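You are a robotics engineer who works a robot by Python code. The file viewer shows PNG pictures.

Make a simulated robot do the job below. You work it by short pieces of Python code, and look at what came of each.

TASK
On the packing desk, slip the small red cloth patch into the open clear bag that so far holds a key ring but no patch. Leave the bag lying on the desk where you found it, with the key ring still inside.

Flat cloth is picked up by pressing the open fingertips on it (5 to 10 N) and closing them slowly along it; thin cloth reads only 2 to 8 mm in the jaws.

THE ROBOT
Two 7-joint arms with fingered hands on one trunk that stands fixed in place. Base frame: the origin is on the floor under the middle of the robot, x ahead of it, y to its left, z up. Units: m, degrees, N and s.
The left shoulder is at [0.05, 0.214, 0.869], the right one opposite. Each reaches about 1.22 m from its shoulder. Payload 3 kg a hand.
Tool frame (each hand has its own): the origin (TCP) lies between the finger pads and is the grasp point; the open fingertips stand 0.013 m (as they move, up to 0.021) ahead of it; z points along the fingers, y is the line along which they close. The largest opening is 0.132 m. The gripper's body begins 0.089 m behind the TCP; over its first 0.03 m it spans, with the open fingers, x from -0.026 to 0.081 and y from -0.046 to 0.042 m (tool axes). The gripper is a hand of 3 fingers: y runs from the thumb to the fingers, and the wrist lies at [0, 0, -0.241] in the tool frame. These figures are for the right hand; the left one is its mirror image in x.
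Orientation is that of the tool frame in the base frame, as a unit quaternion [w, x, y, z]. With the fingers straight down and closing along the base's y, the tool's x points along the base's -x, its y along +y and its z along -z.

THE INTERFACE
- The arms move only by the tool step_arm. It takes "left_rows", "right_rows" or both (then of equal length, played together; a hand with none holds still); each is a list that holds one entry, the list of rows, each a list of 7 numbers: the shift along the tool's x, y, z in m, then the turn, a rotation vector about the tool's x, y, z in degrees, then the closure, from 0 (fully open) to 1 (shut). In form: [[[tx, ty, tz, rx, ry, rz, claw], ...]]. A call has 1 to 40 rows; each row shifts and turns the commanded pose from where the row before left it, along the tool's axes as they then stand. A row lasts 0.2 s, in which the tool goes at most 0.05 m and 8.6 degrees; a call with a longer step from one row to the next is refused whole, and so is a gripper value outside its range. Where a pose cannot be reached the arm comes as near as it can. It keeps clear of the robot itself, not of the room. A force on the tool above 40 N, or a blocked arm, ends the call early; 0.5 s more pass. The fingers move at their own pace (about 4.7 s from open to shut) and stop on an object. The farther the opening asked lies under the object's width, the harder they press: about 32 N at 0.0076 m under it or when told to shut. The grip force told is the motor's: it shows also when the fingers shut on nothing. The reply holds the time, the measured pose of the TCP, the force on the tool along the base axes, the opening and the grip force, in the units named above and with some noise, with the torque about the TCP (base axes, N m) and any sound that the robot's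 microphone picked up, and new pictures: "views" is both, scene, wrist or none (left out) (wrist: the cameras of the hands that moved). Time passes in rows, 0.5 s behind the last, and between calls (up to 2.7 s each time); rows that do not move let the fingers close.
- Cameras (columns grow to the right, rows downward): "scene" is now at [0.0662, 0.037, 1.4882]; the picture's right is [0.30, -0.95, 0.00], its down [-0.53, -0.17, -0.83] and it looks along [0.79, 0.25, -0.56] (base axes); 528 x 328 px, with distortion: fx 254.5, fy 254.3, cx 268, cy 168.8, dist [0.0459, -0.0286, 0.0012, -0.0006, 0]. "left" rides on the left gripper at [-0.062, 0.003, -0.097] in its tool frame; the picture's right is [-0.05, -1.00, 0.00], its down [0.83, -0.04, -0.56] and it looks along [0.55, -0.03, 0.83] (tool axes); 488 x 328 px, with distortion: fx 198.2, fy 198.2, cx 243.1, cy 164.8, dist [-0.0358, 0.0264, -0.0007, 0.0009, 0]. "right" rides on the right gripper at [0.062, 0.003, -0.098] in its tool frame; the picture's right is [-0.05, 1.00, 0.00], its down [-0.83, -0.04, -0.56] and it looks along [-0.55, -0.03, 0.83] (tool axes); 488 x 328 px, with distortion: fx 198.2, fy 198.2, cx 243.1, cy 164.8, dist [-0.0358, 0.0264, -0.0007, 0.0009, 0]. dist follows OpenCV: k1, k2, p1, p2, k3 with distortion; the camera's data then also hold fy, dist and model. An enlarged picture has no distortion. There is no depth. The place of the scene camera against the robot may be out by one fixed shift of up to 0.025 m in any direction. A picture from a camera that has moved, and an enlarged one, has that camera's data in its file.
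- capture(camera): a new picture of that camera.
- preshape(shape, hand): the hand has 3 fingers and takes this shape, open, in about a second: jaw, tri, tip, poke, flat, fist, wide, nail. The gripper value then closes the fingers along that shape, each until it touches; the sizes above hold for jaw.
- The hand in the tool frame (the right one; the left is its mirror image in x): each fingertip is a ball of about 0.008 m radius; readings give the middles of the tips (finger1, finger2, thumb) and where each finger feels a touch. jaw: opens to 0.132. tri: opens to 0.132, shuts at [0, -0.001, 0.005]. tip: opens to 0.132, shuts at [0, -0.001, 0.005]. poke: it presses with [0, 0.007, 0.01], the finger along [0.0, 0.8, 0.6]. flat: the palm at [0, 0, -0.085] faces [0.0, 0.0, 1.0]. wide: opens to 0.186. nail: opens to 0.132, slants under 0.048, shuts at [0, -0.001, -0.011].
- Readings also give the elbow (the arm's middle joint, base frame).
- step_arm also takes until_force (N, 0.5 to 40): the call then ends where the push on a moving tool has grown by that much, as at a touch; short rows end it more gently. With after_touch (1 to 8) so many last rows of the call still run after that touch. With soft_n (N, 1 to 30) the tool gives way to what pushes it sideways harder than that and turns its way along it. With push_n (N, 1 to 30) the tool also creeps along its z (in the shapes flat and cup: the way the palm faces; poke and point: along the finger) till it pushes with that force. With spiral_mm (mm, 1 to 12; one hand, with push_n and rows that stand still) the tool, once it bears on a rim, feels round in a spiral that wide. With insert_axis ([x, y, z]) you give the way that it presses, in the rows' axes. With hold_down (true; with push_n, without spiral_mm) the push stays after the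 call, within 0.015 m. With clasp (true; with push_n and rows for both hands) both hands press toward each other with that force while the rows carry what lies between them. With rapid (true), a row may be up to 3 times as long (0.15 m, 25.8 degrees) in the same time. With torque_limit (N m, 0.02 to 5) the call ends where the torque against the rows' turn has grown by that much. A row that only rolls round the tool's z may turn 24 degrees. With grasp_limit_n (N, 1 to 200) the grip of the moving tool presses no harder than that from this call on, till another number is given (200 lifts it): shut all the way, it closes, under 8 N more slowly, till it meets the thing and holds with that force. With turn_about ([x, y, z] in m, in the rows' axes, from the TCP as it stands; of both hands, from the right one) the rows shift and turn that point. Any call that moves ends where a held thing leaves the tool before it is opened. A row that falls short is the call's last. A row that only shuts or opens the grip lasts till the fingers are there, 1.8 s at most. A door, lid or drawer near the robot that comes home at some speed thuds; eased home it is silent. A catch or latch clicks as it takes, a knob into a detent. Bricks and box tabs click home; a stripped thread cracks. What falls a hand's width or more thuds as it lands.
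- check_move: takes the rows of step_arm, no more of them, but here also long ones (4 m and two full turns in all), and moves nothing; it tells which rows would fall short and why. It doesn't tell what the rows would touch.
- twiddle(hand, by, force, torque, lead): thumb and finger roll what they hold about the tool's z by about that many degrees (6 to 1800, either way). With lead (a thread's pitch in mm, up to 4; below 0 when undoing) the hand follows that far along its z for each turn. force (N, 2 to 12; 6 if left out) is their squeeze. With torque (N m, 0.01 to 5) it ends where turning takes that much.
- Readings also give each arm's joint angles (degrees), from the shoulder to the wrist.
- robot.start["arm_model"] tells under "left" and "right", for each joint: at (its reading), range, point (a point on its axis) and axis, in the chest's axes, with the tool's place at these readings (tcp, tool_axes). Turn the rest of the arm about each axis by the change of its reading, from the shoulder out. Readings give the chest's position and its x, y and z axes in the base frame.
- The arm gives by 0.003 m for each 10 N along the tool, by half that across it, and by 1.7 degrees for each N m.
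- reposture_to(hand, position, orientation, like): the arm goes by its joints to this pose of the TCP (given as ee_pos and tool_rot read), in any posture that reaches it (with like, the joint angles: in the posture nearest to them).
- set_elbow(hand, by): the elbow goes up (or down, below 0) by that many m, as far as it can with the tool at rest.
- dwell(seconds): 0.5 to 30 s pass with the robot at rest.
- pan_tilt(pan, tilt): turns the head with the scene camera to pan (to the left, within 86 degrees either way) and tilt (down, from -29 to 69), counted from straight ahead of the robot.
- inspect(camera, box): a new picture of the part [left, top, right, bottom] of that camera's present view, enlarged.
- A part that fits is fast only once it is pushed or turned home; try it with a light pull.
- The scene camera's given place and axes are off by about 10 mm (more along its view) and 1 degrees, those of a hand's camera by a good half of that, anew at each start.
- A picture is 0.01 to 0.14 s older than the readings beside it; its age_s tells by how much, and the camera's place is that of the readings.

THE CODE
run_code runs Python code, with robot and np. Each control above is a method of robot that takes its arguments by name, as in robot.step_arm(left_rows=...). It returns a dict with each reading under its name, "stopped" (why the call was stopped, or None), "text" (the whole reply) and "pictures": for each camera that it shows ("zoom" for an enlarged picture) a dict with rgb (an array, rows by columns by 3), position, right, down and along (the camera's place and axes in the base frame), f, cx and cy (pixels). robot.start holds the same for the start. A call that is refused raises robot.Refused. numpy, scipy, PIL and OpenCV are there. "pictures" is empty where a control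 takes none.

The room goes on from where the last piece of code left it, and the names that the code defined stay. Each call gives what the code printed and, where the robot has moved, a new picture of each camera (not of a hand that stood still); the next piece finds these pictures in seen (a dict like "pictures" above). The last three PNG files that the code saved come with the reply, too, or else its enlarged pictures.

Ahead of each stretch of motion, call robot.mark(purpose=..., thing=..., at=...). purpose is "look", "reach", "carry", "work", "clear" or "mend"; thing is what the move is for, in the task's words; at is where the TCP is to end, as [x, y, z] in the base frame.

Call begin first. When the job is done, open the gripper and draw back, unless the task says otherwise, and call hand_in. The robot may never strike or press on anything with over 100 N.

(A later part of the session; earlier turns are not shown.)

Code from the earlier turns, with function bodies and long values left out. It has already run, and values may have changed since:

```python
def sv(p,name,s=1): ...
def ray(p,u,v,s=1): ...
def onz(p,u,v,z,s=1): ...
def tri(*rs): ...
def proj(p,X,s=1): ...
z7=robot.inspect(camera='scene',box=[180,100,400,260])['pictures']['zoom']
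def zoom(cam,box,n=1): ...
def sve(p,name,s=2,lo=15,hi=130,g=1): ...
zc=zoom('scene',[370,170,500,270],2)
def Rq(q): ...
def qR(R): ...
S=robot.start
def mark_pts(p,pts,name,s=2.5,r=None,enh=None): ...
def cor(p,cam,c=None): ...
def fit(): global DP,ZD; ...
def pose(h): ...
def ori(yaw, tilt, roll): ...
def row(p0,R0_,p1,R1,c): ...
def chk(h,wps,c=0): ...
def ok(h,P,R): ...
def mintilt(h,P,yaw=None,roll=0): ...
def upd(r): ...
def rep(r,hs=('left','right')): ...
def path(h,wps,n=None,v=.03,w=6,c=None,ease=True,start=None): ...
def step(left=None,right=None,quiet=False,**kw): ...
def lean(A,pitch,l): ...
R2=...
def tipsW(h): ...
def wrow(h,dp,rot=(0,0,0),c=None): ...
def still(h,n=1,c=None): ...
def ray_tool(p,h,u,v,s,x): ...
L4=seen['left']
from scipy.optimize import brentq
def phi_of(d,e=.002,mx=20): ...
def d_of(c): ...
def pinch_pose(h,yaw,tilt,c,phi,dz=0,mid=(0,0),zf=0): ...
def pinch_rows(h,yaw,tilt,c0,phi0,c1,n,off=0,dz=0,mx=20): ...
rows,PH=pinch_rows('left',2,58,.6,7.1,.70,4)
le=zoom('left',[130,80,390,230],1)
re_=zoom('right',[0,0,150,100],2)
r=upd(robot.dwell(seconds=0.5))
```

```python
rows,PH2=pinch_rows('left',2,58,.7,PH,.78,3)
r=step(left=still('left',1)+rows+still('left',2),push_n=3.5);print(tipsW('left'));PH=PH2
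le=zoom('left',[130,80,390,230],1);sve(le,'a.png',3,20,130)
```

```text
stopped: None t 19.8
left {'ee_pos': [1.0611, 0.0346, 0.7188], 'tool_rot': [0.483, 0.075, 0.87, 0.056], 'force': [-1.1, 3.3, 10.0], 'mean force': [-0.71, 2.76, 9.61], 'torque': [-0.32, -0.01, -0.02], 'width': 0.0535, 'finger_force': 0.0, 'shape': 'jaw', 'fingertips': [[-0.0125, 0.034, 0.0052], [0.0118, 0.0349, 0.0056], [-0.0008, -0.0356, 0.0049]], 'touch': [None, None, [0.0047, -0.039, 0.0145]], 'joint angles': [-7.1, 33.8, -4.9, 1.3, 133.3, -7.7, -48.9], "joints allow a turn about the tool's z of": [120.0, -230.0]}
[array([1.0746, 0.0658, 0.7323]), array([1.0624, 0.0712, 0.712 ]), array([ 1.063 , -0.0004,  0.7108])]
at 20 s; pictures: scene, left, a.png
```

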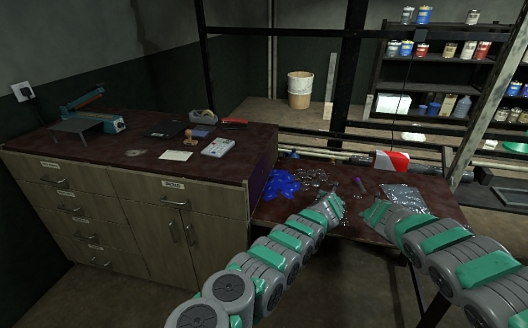

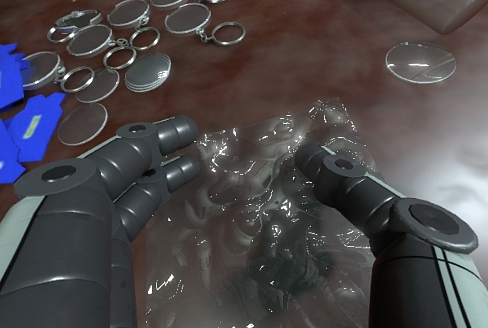

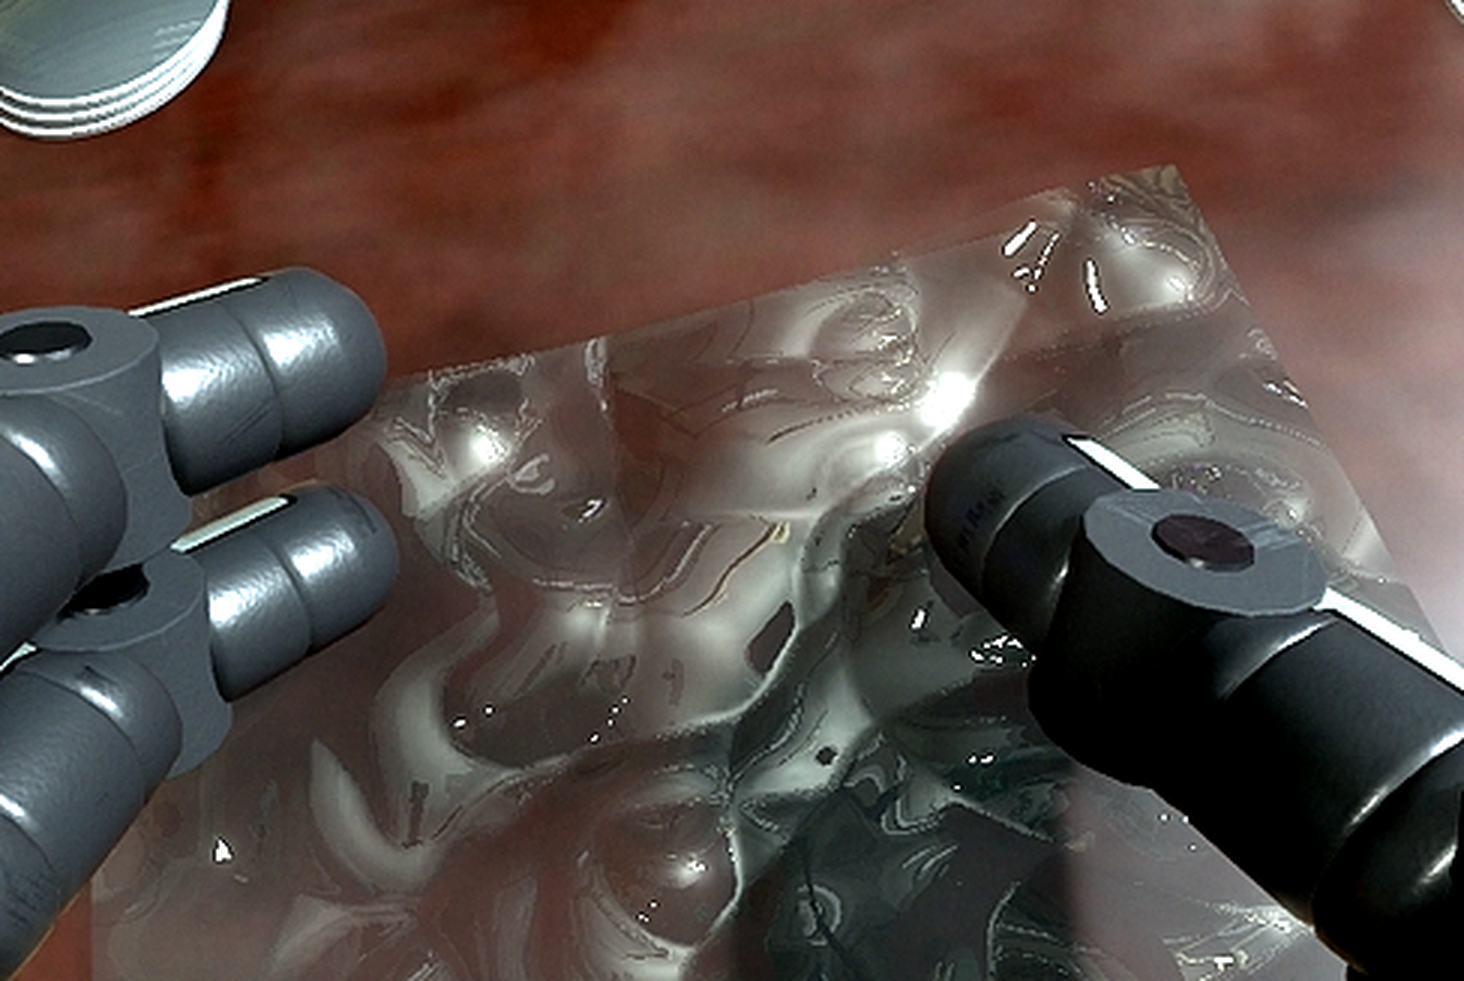

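```python
p0,R0_=pinch_pose('left',2,58,.78,PH)
p1,R1=pinch_pose('left',2,58,.57,7.8,dz=.0004)
a=np.array(row(p0,R0_,p1,R1,.57));a[:6]/=2
robot.mark(purpose='mend',thing='seat the fingertips on the top film of the clear bag again',at=[1.061,.035,.717])
r=step(left=[list(a),list(a)]+still('left',2,.57));print(tipsW('left'));PH=7.8
```

```text
stopped: None t 21.7
left {'ee_pos': [1.06, 0.034, 0.7171], 'tool_rot': [0.487, 0.045, 0.871, 0.042], 'force': [-0.3, -0.2, 6.1], 'mean force': [0.04, 0.17, 5.71], 'torque': [0.08, -0.07, 0.0], 'width': 0.0563, 'finger_force': 0.0, 'shape': 'jaw', 'fingertips': [[-0.0114, 0.0358, 0.0042], [0.0113, 0.0359, 0.0047], [0.0001, -0.0369, 0.0042]], 'touch': [None, [0.0157, 0.0379, 0.0153], [0.0044, -0.042, 0.0142]], 'joint angles': [-7.3, 33.9, -4.9, 1.2, 132.0, -7.8, -43.9], "joints allow a turn about the tool's z of": [120.0, -230.0]}
[array([1.0709, 0.0683, 0.7287]), array([1.0595, 0.0711, 0.7093]), array([ 1.0621, -0.0025,  0.7105])]
at 22 s; pictures: scene, left
```

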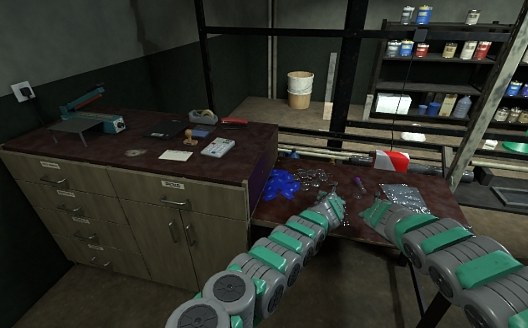

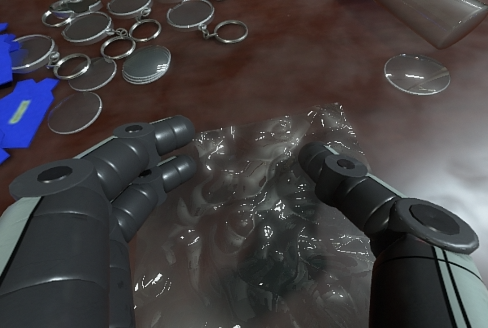

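```python
robot.mark(purpose='work',thing='pinch up the top film of the clear bag',at=[1.061,.035,.717])
r=step(left=still('left',3,.68));print(tipsW('left'))
le=zoom('left',[130,80,390,230],1);sve(le,'a.png',3,20,130)
```

```text
stopped: stopped in row 3 (left hand): the held thing left the tool; the commanded pose is now the measured one t 24.0
left {'ee_pos': [1.0591, 0.0322, 0.7187], 'tool_rot': [0.487, 0.047, 0.871, 0.046], 'force': [-0.2, -0.2, 1.9], 'mean force': [-0.26, 1.21, 6.34], 'torque': [0.05, 0.0, 0.01], 'width': 0.0422, 'finger_force': 0.0, 'shape': 'jaw', 'fingertips': [[-0.0116, 0.029, 0.0049], [0.012, 0.0297, 0.0054], [-0.0003, -0.0297, 0.004]], 'touch': [None, [0.0159, 0.0295, 0.0154], None], 'joint angles': [-7.4, 33.9, -4.9, 1.2, 131.3, -7.9, -43.6], "joints allow a turn about the tool's z of": [130.0, -230.0]}
[array([1.0704, 0.0596, 0.7296]), array([1.0585, 0.0633, 0.7095]), array([1.0616, 0.0029, 0.7131])]
at 24 s; pictures: scene, left, a.png
```

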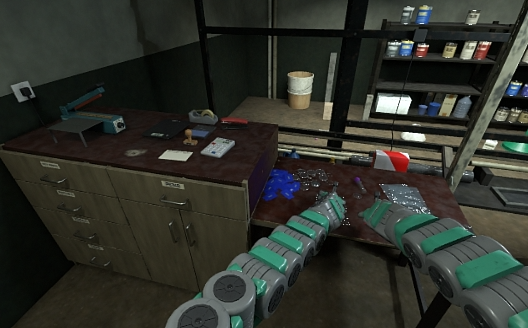

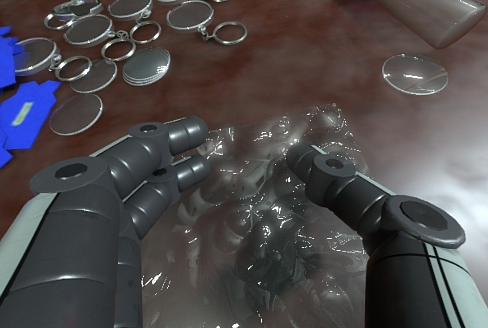

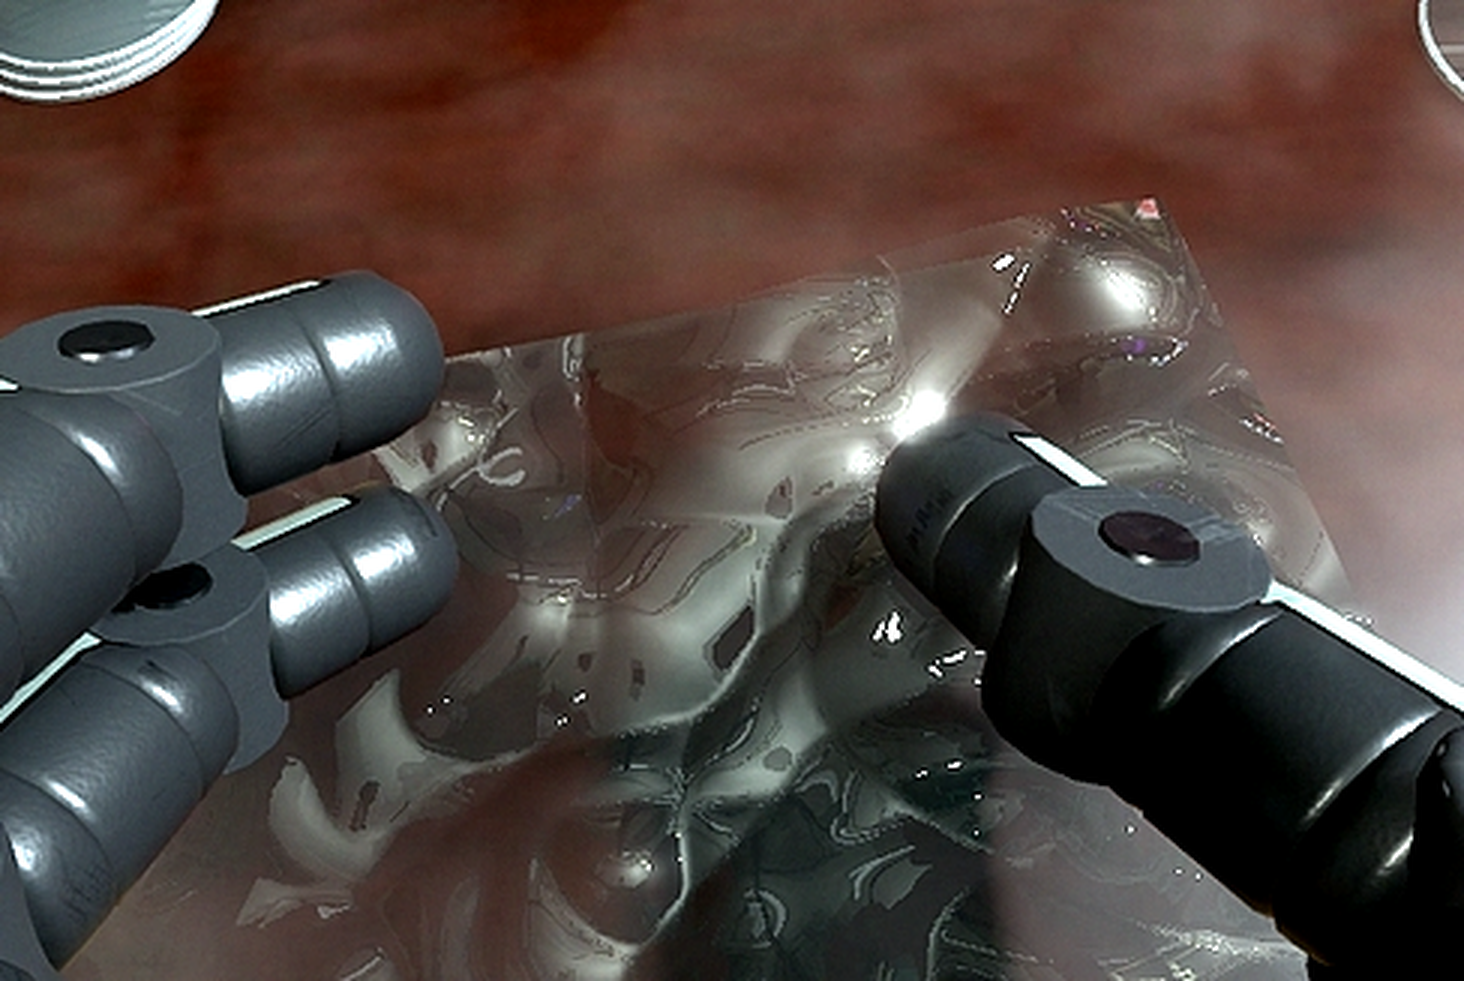

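```python
re2=zoom('right',[0,0,150,100],2);sve(re2,'b.png',3,10,110)
R3=robot.capture(camera='right')['pictures']['right']
A=np.hstack([R2['rgb'][:220,:160],R3['rgb'][:220,:160]]);sve({'rgb':A},'a.png',4.5,10,120)
```

```text
at 24 s; pictures: b.png, a.png
```

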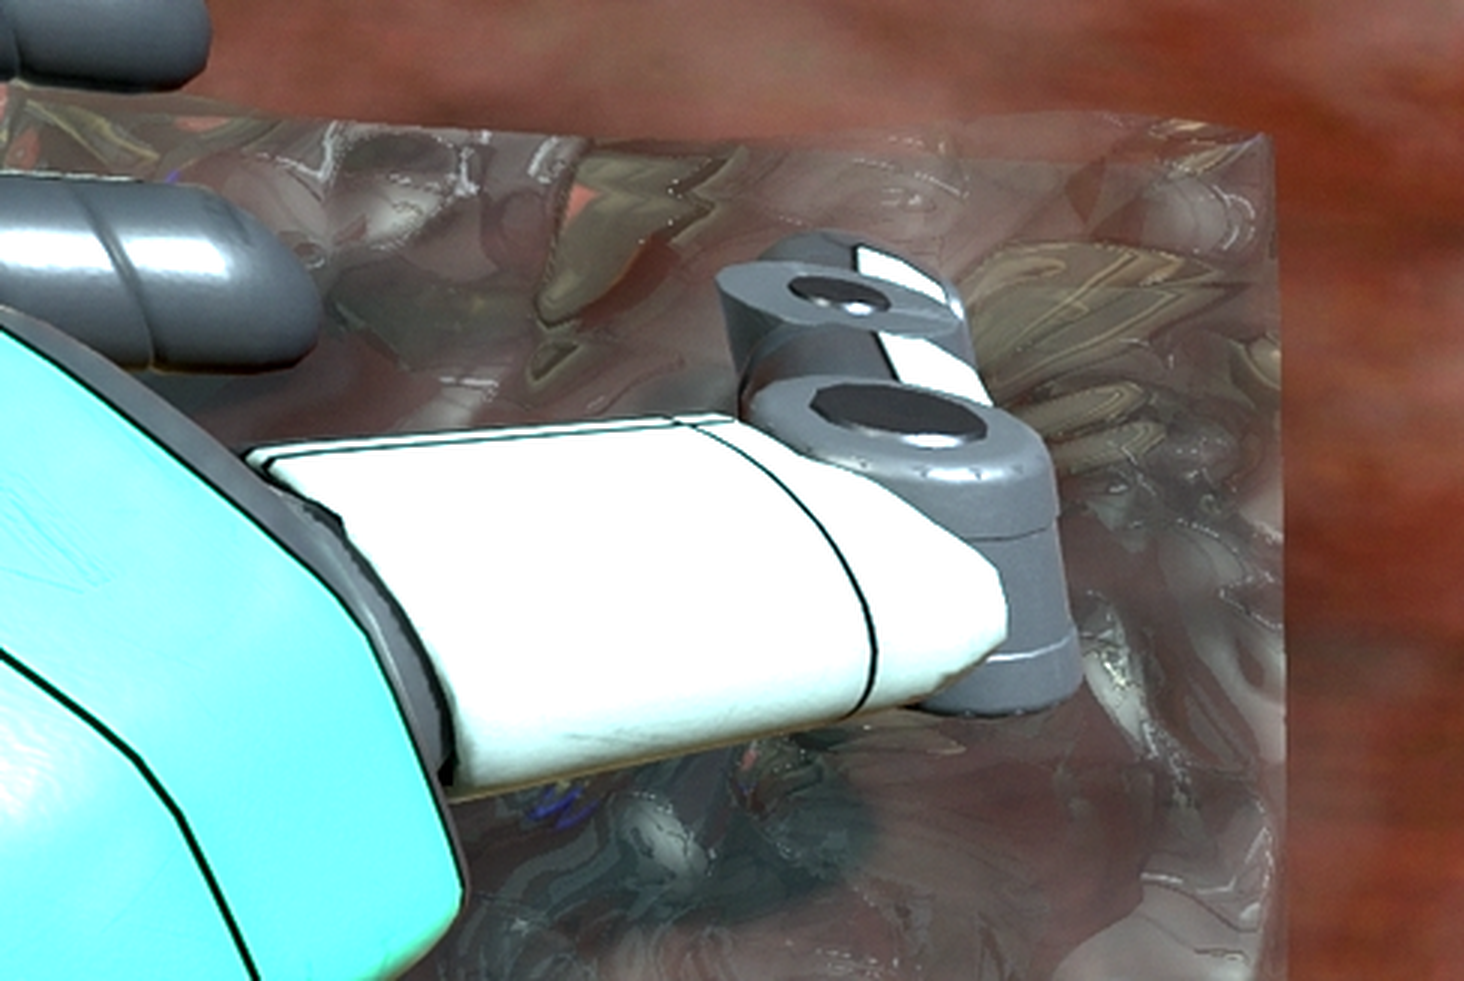

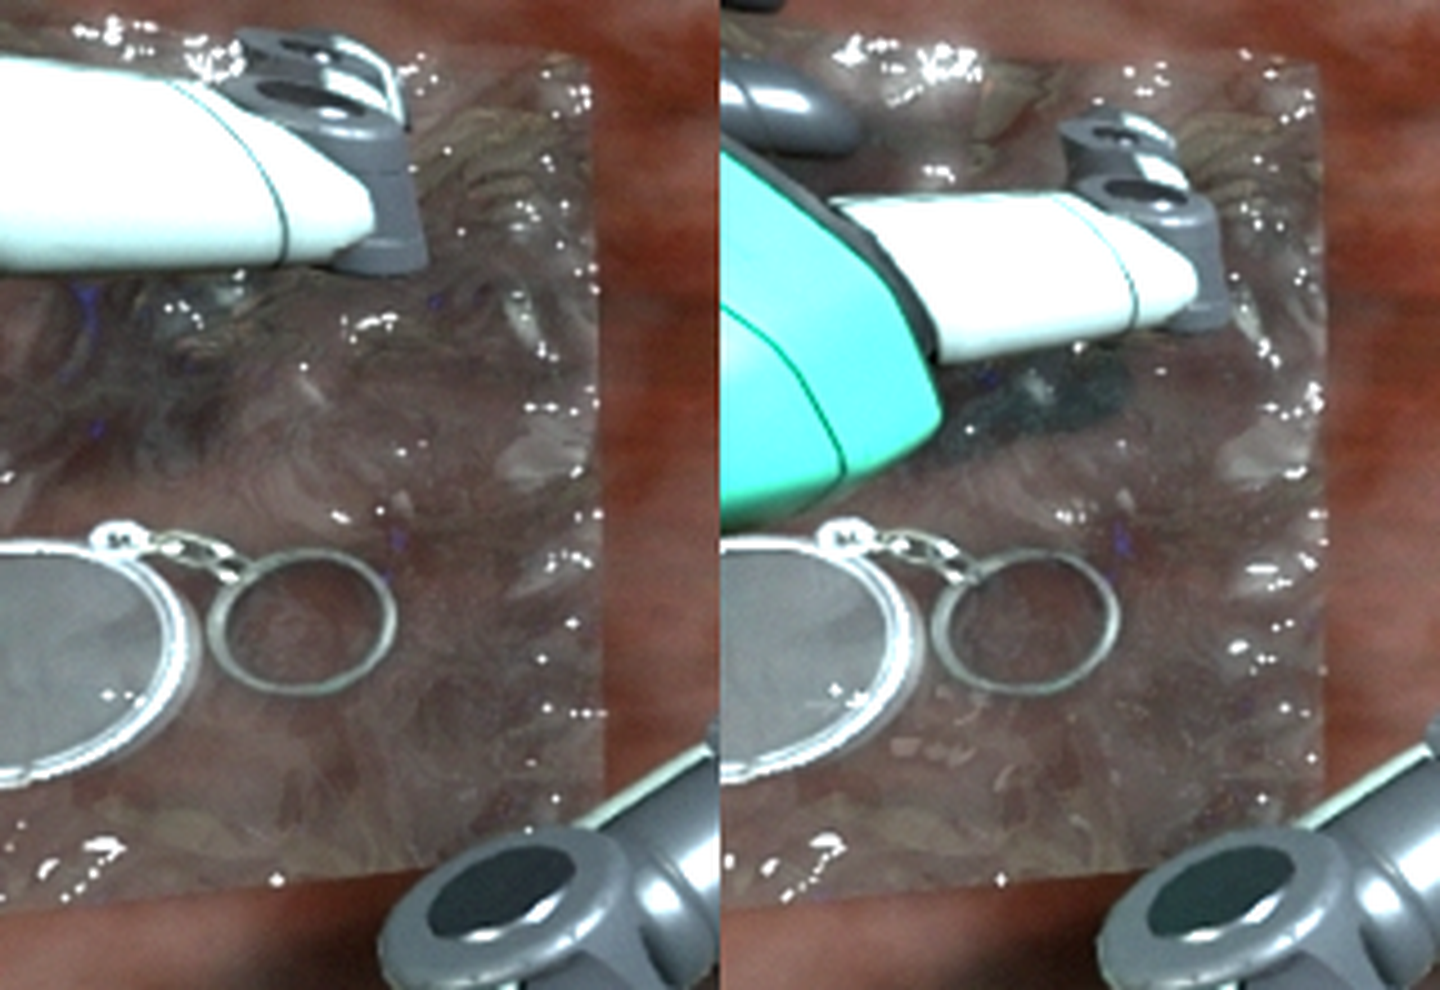

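```python
L5=robot.capture(camera='left')['pictures']['left']
print('f1 joint',ray_tool(L5,'left',147,128,1,-.021),ray_tool(L5,'left',75,173,1,-.023),'thumb',ray_tool(L5,'left',334,163,1,-.011))
for x in(1.05,1.06):
    print(x,[t for t in(64,67,70,72,74,76,78) if ok('left',[x,.034,.712],ori(2,t,15))])
sv(zoom('left',[120,100,230,200]),'a.png',2.5);sv(zoom('left',[270,125,370,205]),'b.png',2.5)
sv(zoom('scene',[250,165,370,260]),'c.png',2.5)
```

```text
f1 joint [-0.021   0.0427 -0.0104] [-0.023   0.0466 -0.0443] thumb [-0.011  -0.0351 -0.0139]
1.05 [64, 67, 70, 72, 74, 76, 78]
1.06 [64, 67, 70, 72, 74, 76, 78]
at 24 s; pictures: scene, a.png, b.png, c.png
```

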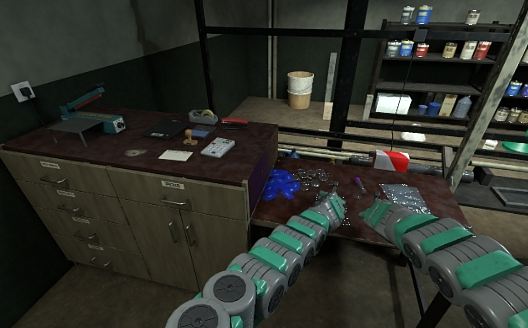

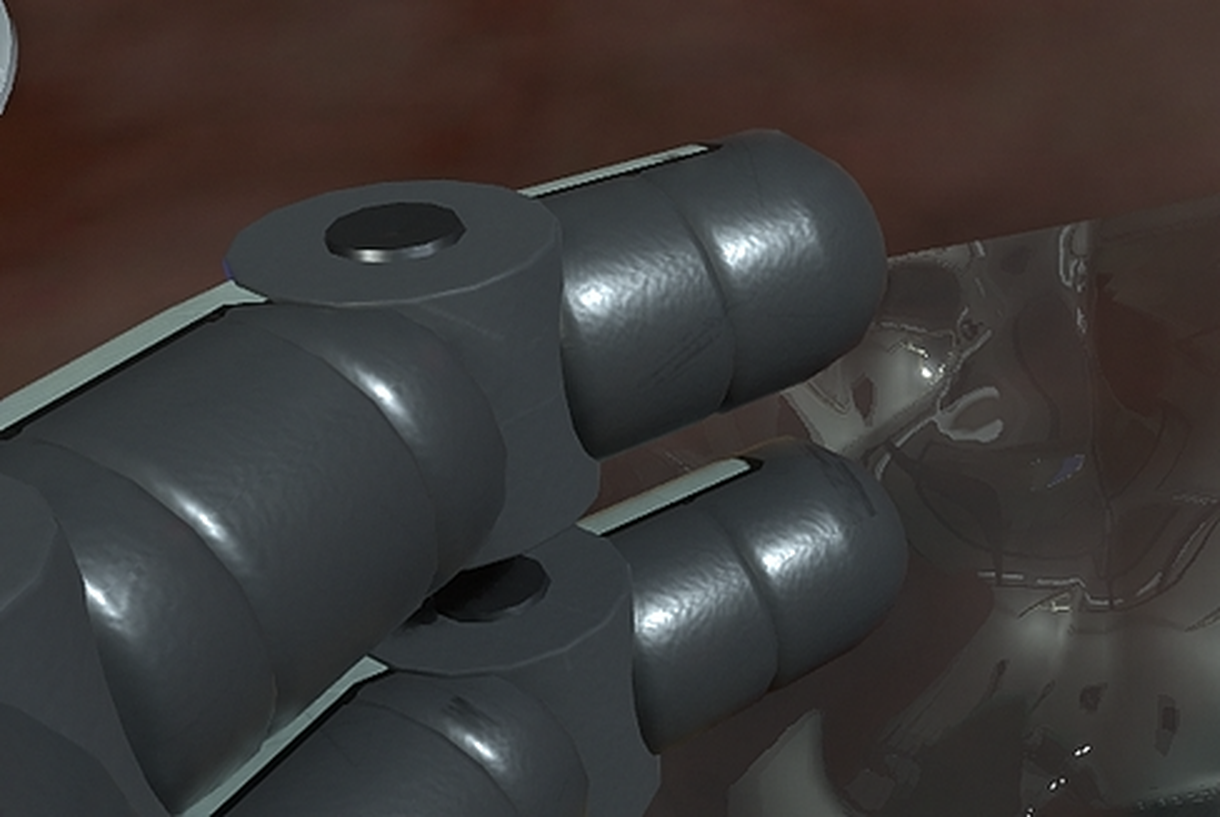

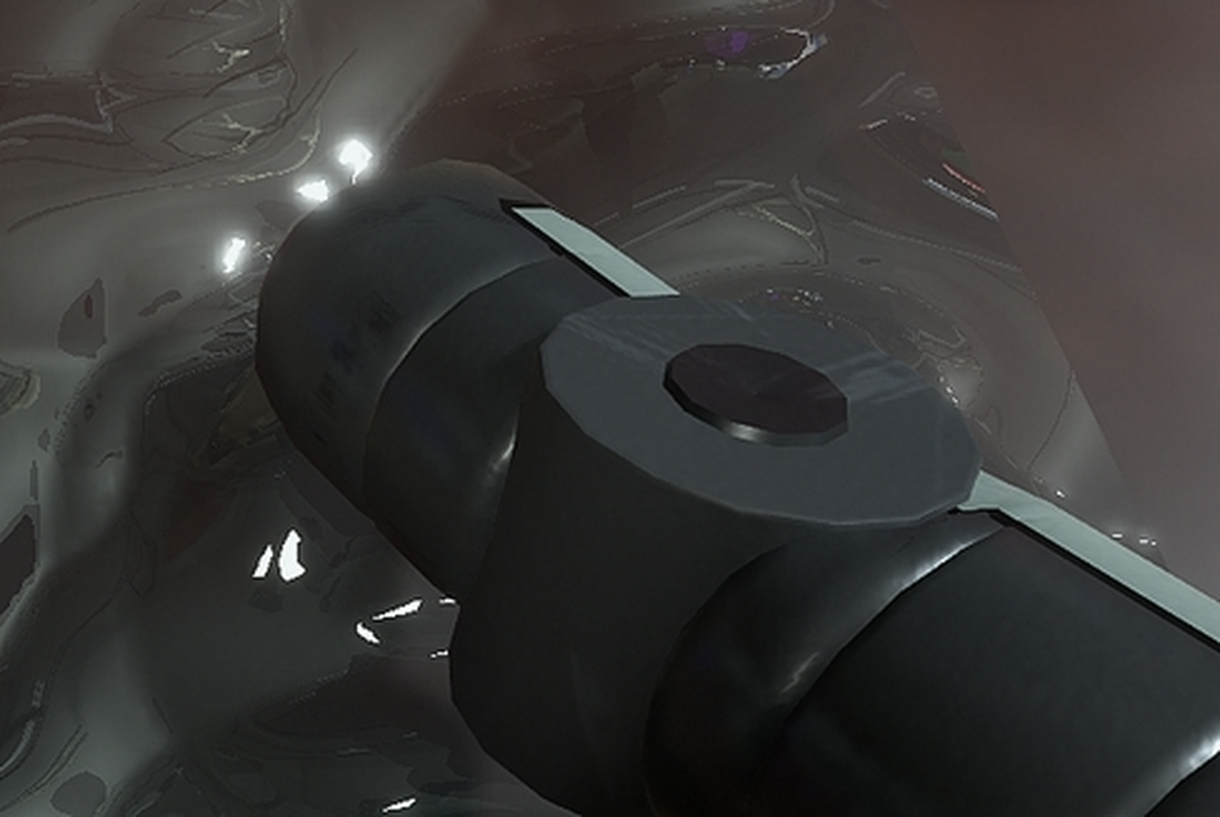

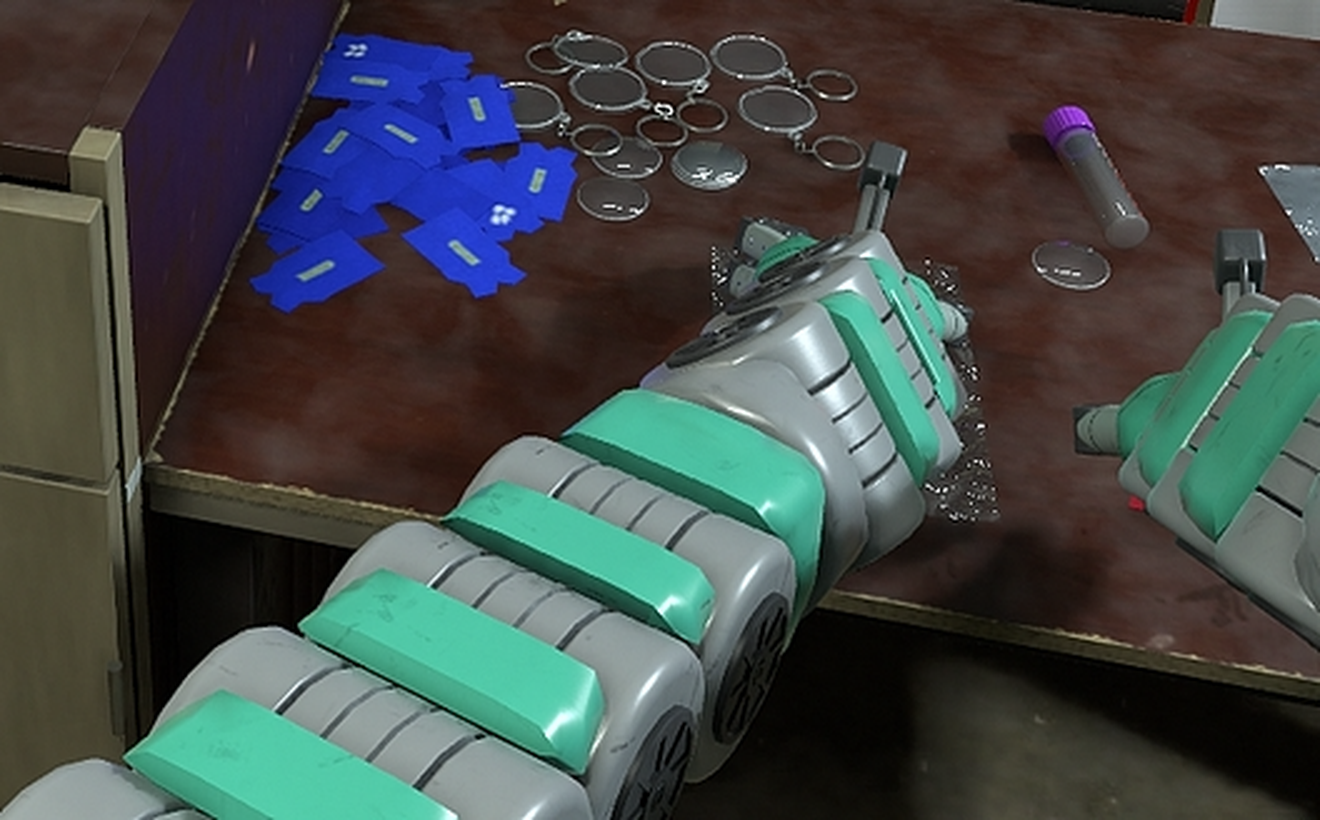

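```python
def axd(p,uv,s,P,R):
    o,d=ray(cor(p,'scene'),*uv,s);z=R[:,2];n=np.cross(d,z);n/=np.linalg.norm(n)
    t=np.linalg.lstsq(np.c_[d,-z],P-o,rcond=None)[0]
    return round(float((o-P)@n),4),round(float(t[1]),3),(R.T@n).round(2)
P,R=np.array(S['right_ee_pos']),Rq(S['right_tool_rot'])
for uv in[(386,340),(757,350),(498,220),(752,250),(503,80),(832,235),(865,150),(972,70),(508,20)]:print(uv,axd(zc,uv,2.5,P,R))
P,R=np.array(S['left_ee_pos']),Rq(S['left_tool_rot'])
for uv in[(298,295),(418,295),(296,250),(426,260),(277,235),(444,200),(270,175),(440,120)]:print(uv,axd(z7,uv,2,P,R))
s3=zoom('scene',[250,165,370,260]);P,R=pose('left')
for uv in[(872,232),(955,440),(925,515),(885,555),(835,572),(720,305),(650,365)]:print(uv,axd(s3,uv,2.5,P,R))
```

```text
(386, 340) (0.0445, -0.095, array([-0.31,  0.95,  0.  ]))
(757, 350) (-0.0417, -0.141, array([-0.44,  0.9 ,  0.  ]))
(498, 220) (0.0284, -0.15, array([-0.33,  0.94, -0.  ]))
(752, 250) (-0.0305, -0.17, array([-0.43,  0.9 , -0.  ]))
(503, 80) (0.04, -0.196, array([-0.32,  0.95, -0.  ]))
(832, 235) (-0.0449, -0.184, array([-0.45,  0.89,  0.  ]))
(865, 150) (-0.0429, -0.211, array([-0.44,  0.9 , -0.  ]))
(972, 70) (-0.0548, -0.243, array([-0.46,  0.89,  0.  ]))
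(508, 20) (0.0441, -0.215, array([-0.31,  0.95,  0.  ]))
(298, 295) (0.0405, -0.175, array([0.44, 0.9 , 0.  ]))
(418, 295) (-0.0324, -0.17, array([0.31, 0.95, 0.  ]))
(296, 250) (0.0393, -0.207, array([0.43, 0.9 , 0.  ]))
(426, 260) (-0.0376, -0.195, array([0.3 , 0.95, 0.  ]))
(277, 235) (0.0494, -0.219, array([0.45, 0.89, 0.  ]))
(444, 200) (-0.0484, -0.237, array([0.28, 0.96, 0.  ]))
(270, 175) (0.0498, -0.258, array([0.45, 0.89, 0.  ]))
(440, 120) (-0.0462, -0.287, array([0.28, 0.96, 0.  ]))
(872, 232) (0.019, 0.196, array([-0.47, -0.88, -0.  ]))
(955, 440) (0.0317, -0.479, array([-0.54, -0.84,  0.  ]))
(925, 515) (0.0177, -0.563, array([-0.46, -0.89, -0.  ]))
(885, 555) (0.0052, -0.602, array([-0.39, -0.92,  0.  ]))
(835, 572) (-0.0082, -0.62, array([-0.31, -0.95, -0.  ]))
(720, 305) (-0.0577, -0.243, array([ 0.01, -1.  , -0.  ]))
(650, 365) (-0.0739, -0.481, array([ 0.12, -0.99, -0.  ]))
at 24 s; pictures: 326_zoom.png
```

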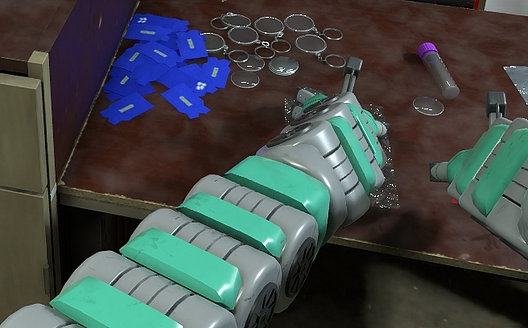

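```python
T=73
p1,R1=pinch_pose('left',4,T,.55,8.2,mid=(1.064,.035),zf=.716)
p2,_=pinch_pose('left',4,T,.55,8.2,mid=(1.064,.035),zf=.704)
p0,R0_=pose('left')
rows=path('left',[(p0+[0,0,.006],ori(2.5,61,8)),(p1,R1)],n=6)
for i,x in enumerate(rows):x[6]=.68 if i<1 else .55
rows2=path('left',[(p2,R1)],n=15,ease=False,start=(p1,R1))
for x in rows2:x[6]=.55
t=robot.check_move(left_rows=[rows+rows2])['text'];print(t)
if t.startswith('every'):
    robot.mark(purpose='mend',thing='set the finger pads on the top film of the clear bag',at=[1.064,.035,.718])
    r=step(left=rows)
    r=step(left=rows2,until_force=2);print(tipsW('left'))
    le=zoom('left',[130,80,390,230],1);sve(le,'a.png',3,20,130)
    re2=zoom('right',[0,0,200,140],2);sve(re2,'b.png',3,10,110)
```

```text
every row is in reach
left fingertips at the last pose, as now bent (base frame): [[1.069, 0.063, 0.723], [1.063, 0.066, 0.7], [1.067, 0.006, 0.704]]
stopped: None t 25.9
left {'ee_pos': [1.0635, 0.0357, 0.7223], 'tool_rot': [0.591, 0.028, 0.804, 0.06], 'force': [0.3, 0.0, 0.5], 'torque': [-0.03, 0.02, 0.0], 'width': 0.0595, 'finger_force': 0.0, 'shape': 'jaw', 'fingertips': [[-0.0122, 0.0384, 0.0048], [0.0122, 0.0367, 0.0053], [0.0, -0.0392, 0.0038]], 'joint angles': [-35.9, 37.7, 13.6, -1.1, 106.6, -3.7, -10.3], "joints allow a turn about the tool's z of": [200.0, -180.0]}
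stopped: stopped in row 11 (left hand): the force on the tool changed by as much as was asked; the commanded pose now lies on the row's line, as far along as the tool got t 28.5
left {'ee_pos': [1.0624, 0.0362, 0.7151], 'tool_rot': [0.592, 0.028, 0.803, 0.061], 'force': [-0.4, 0.2, 0.8], 'torque': [-0.01, -0.02, 0.0], 'width': 0.0592, 'finger_force': 0.1, 'shape': 'jaw', 'fingertips': [[-0.0122, 0.0384, 0.0048], [0.0122, 0.0373, 0.0042], [0.0, -0.0392, 0.0038]], 'joint angles': [-35.1, 37.7, 13.0, -0.8, 100.3, -3.8, -4.3], "joints allow a turn about the tool's z of": [200.0, -170.0]}
[array([1.0696, 0.0731, 0.7303]), array([1.0618, 0.0749, 0.7072]), array([ 1.0671, -0.0024,  0.7089])]
at 29 s; pictures: scene, left, a.png, b.png
```

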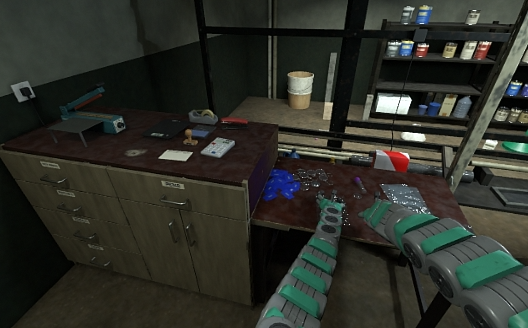

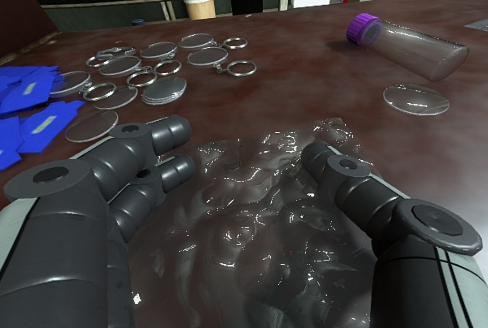

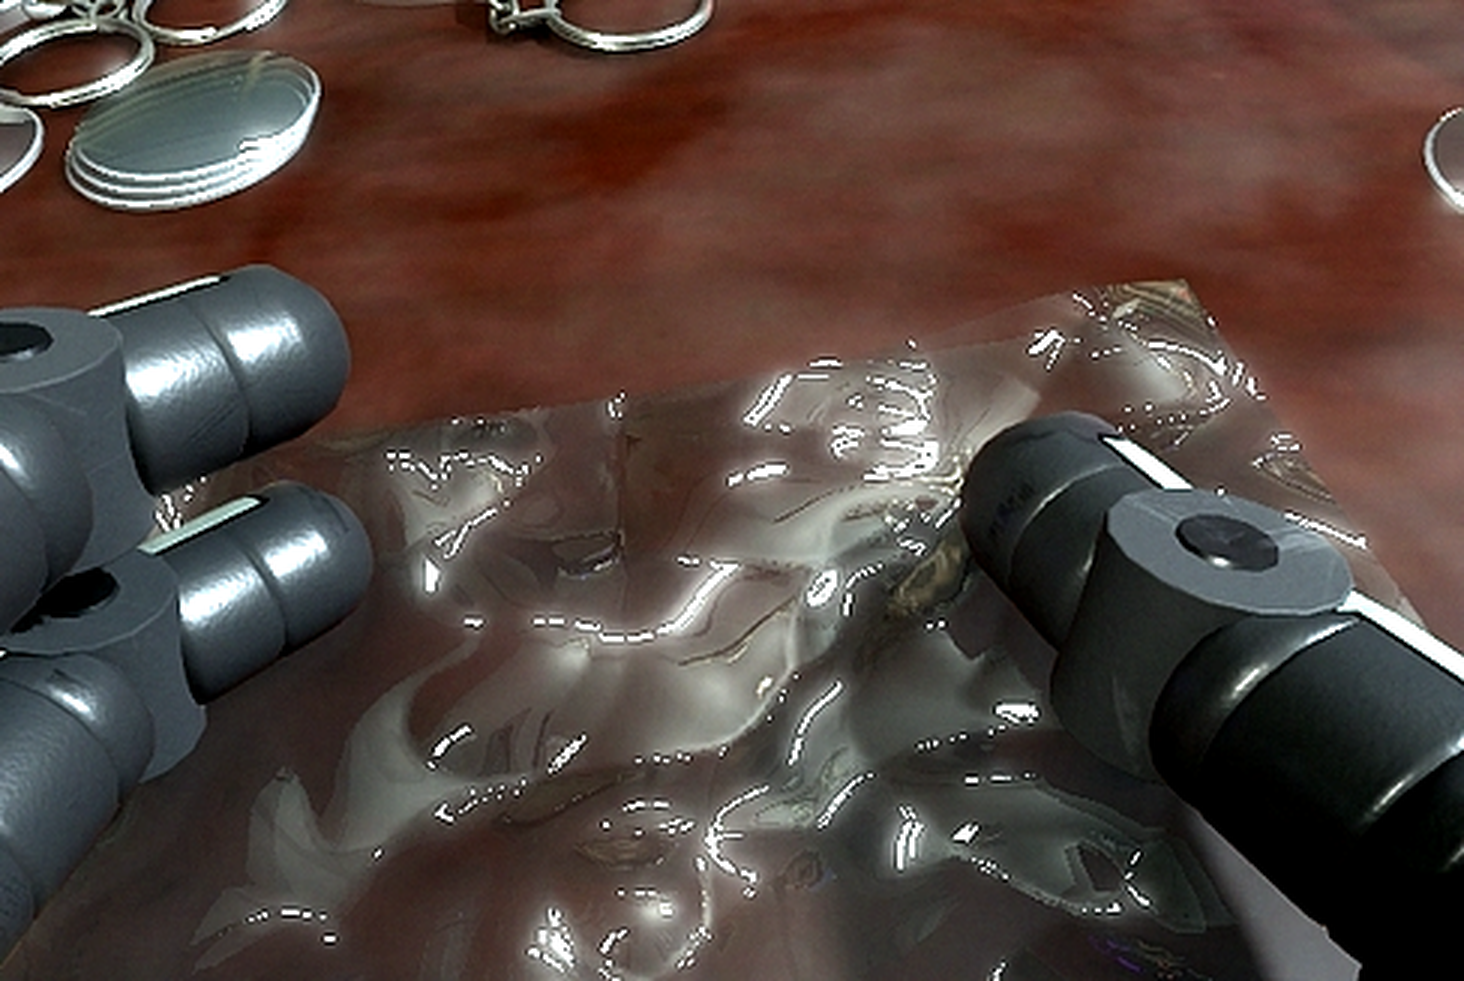

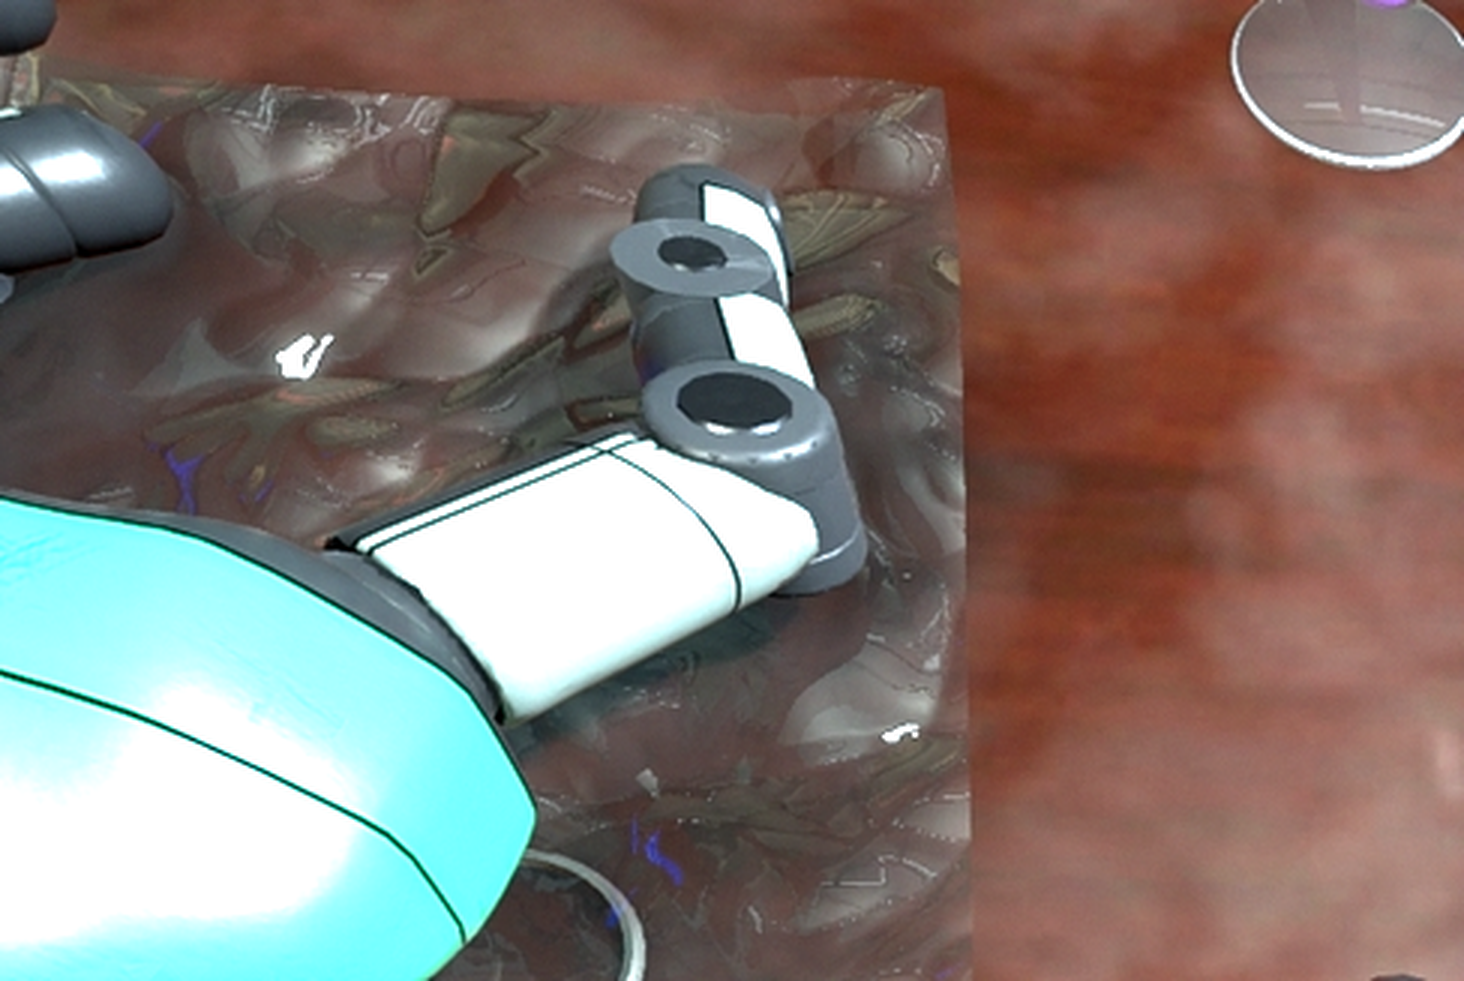

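```python
robot.mark(purpose='work',thing='pinch up the top film of the clear bag',at=[1.063,.036,.714])
r=step(left=[wrow('left',[0,0,-.00065])]*2+still('left',2));print(tipsW('left'))
```

```text
stopped: None t 29.7
left {'ee_pos': [1.0624, 0.0361, 0.7148], 'tool_rot': [0.592, 0.028, 0.803, 0.061], 'force': [-1.1, -0.8, 3.4], 'mean force': [-0.27, -0.26, 3.33], 'torque': [0.08, -0.02, 0.0], 'width': 0.0595, 'finger_force': 0.1, 'shape': 'jaw', 'fingertips': [[-0.0122, 0.0384, 0.0048], [0.0119, 0.0387, 0.0047], [0.0002, -0.0372, 0.0039]], 'joint angles': [-35.0, 37.7, 12.9, -0.9, 100.2, -3.8, -4.2], "joints allow a turn about the tool's z of": [200.0, -170.0]}
[array([1.0696, 0.073 , 0.73  ]), array([1.0623, 0.0762, 0.7072]), array([ 1.0671, -0.0005,  0.7086])]
at 30 s; pictures: scene
```

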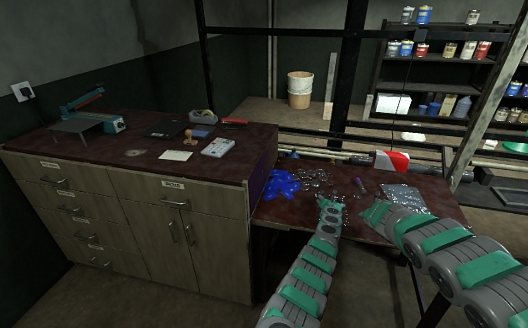

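```python
def phi_of(d,e=.001,mx=20):return min(mx,np.degrees(brentq(lambda f:.012*np.cos(f)-d*np.sin(f)-e,-.5,1.4)))
rows,PH=pinch_rows('left',4,T,.55,8.2,.65,3,off=.25,dz=-.0005)
print(np.array(rows),PH)
r=step(left=rows+still('left',2));print(tipsW('left'))
def look2():
    global le,re2
    le=zoom('left',[130,80,390,230],1);sve(le,'a.png',3,20,130)
    re2=zoom('right',[0,0,200,140],2);sve(re2,'b.png',3,10,110)
look2()
```

```text
[[ 0.0003 -0.0001  0.0001  0.     -0.      0.7274  0.5833]
 [ 0.0001 -0.0001  0.      0.      0.      0.5541  0.6167]
 [ 0.0001 -0.0001  0.     -0.     -0.      0.6288  0.65  ]] 10.110265279393882
stopped: None t 31.8
left {'ee_pos': [1.0622, 0.0356, 0.7166], 'tool_rot': [0.593, 0.038, 0.801, 0.071], 'force': [-0.1, 0.9, 6.8], 'mean force': [0.16, 0.79, 6.34], 'torque': [-0.24, -0.01, 0.01], 'width': 0.0606, 'finger_force': 0.0, 'shape': 'jaw', 'fingertips': [[-0.0122, 0.0384, 0.0048], [0.0119, 0.0387, 0.0047], [-0.0003, -0.0399, 0.004]], 'touch': [None, None, [0.0063, -0.0417, 0.0098]], 'joint angles': [-34.9, 37.8, 12.8, -0.9, 98.8, -3.8, -4.4], "joints allow a turn about the tool's z of": [200.0, -180.0]}
[array([1.0695, 0.0721, 0.7329]), array([1.0623, 0.0758, 0.7102]), array([ 1.067 , -0.0036,  0.7094])]
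at 32 s; pictures: scene, left, a.png, b.png
```

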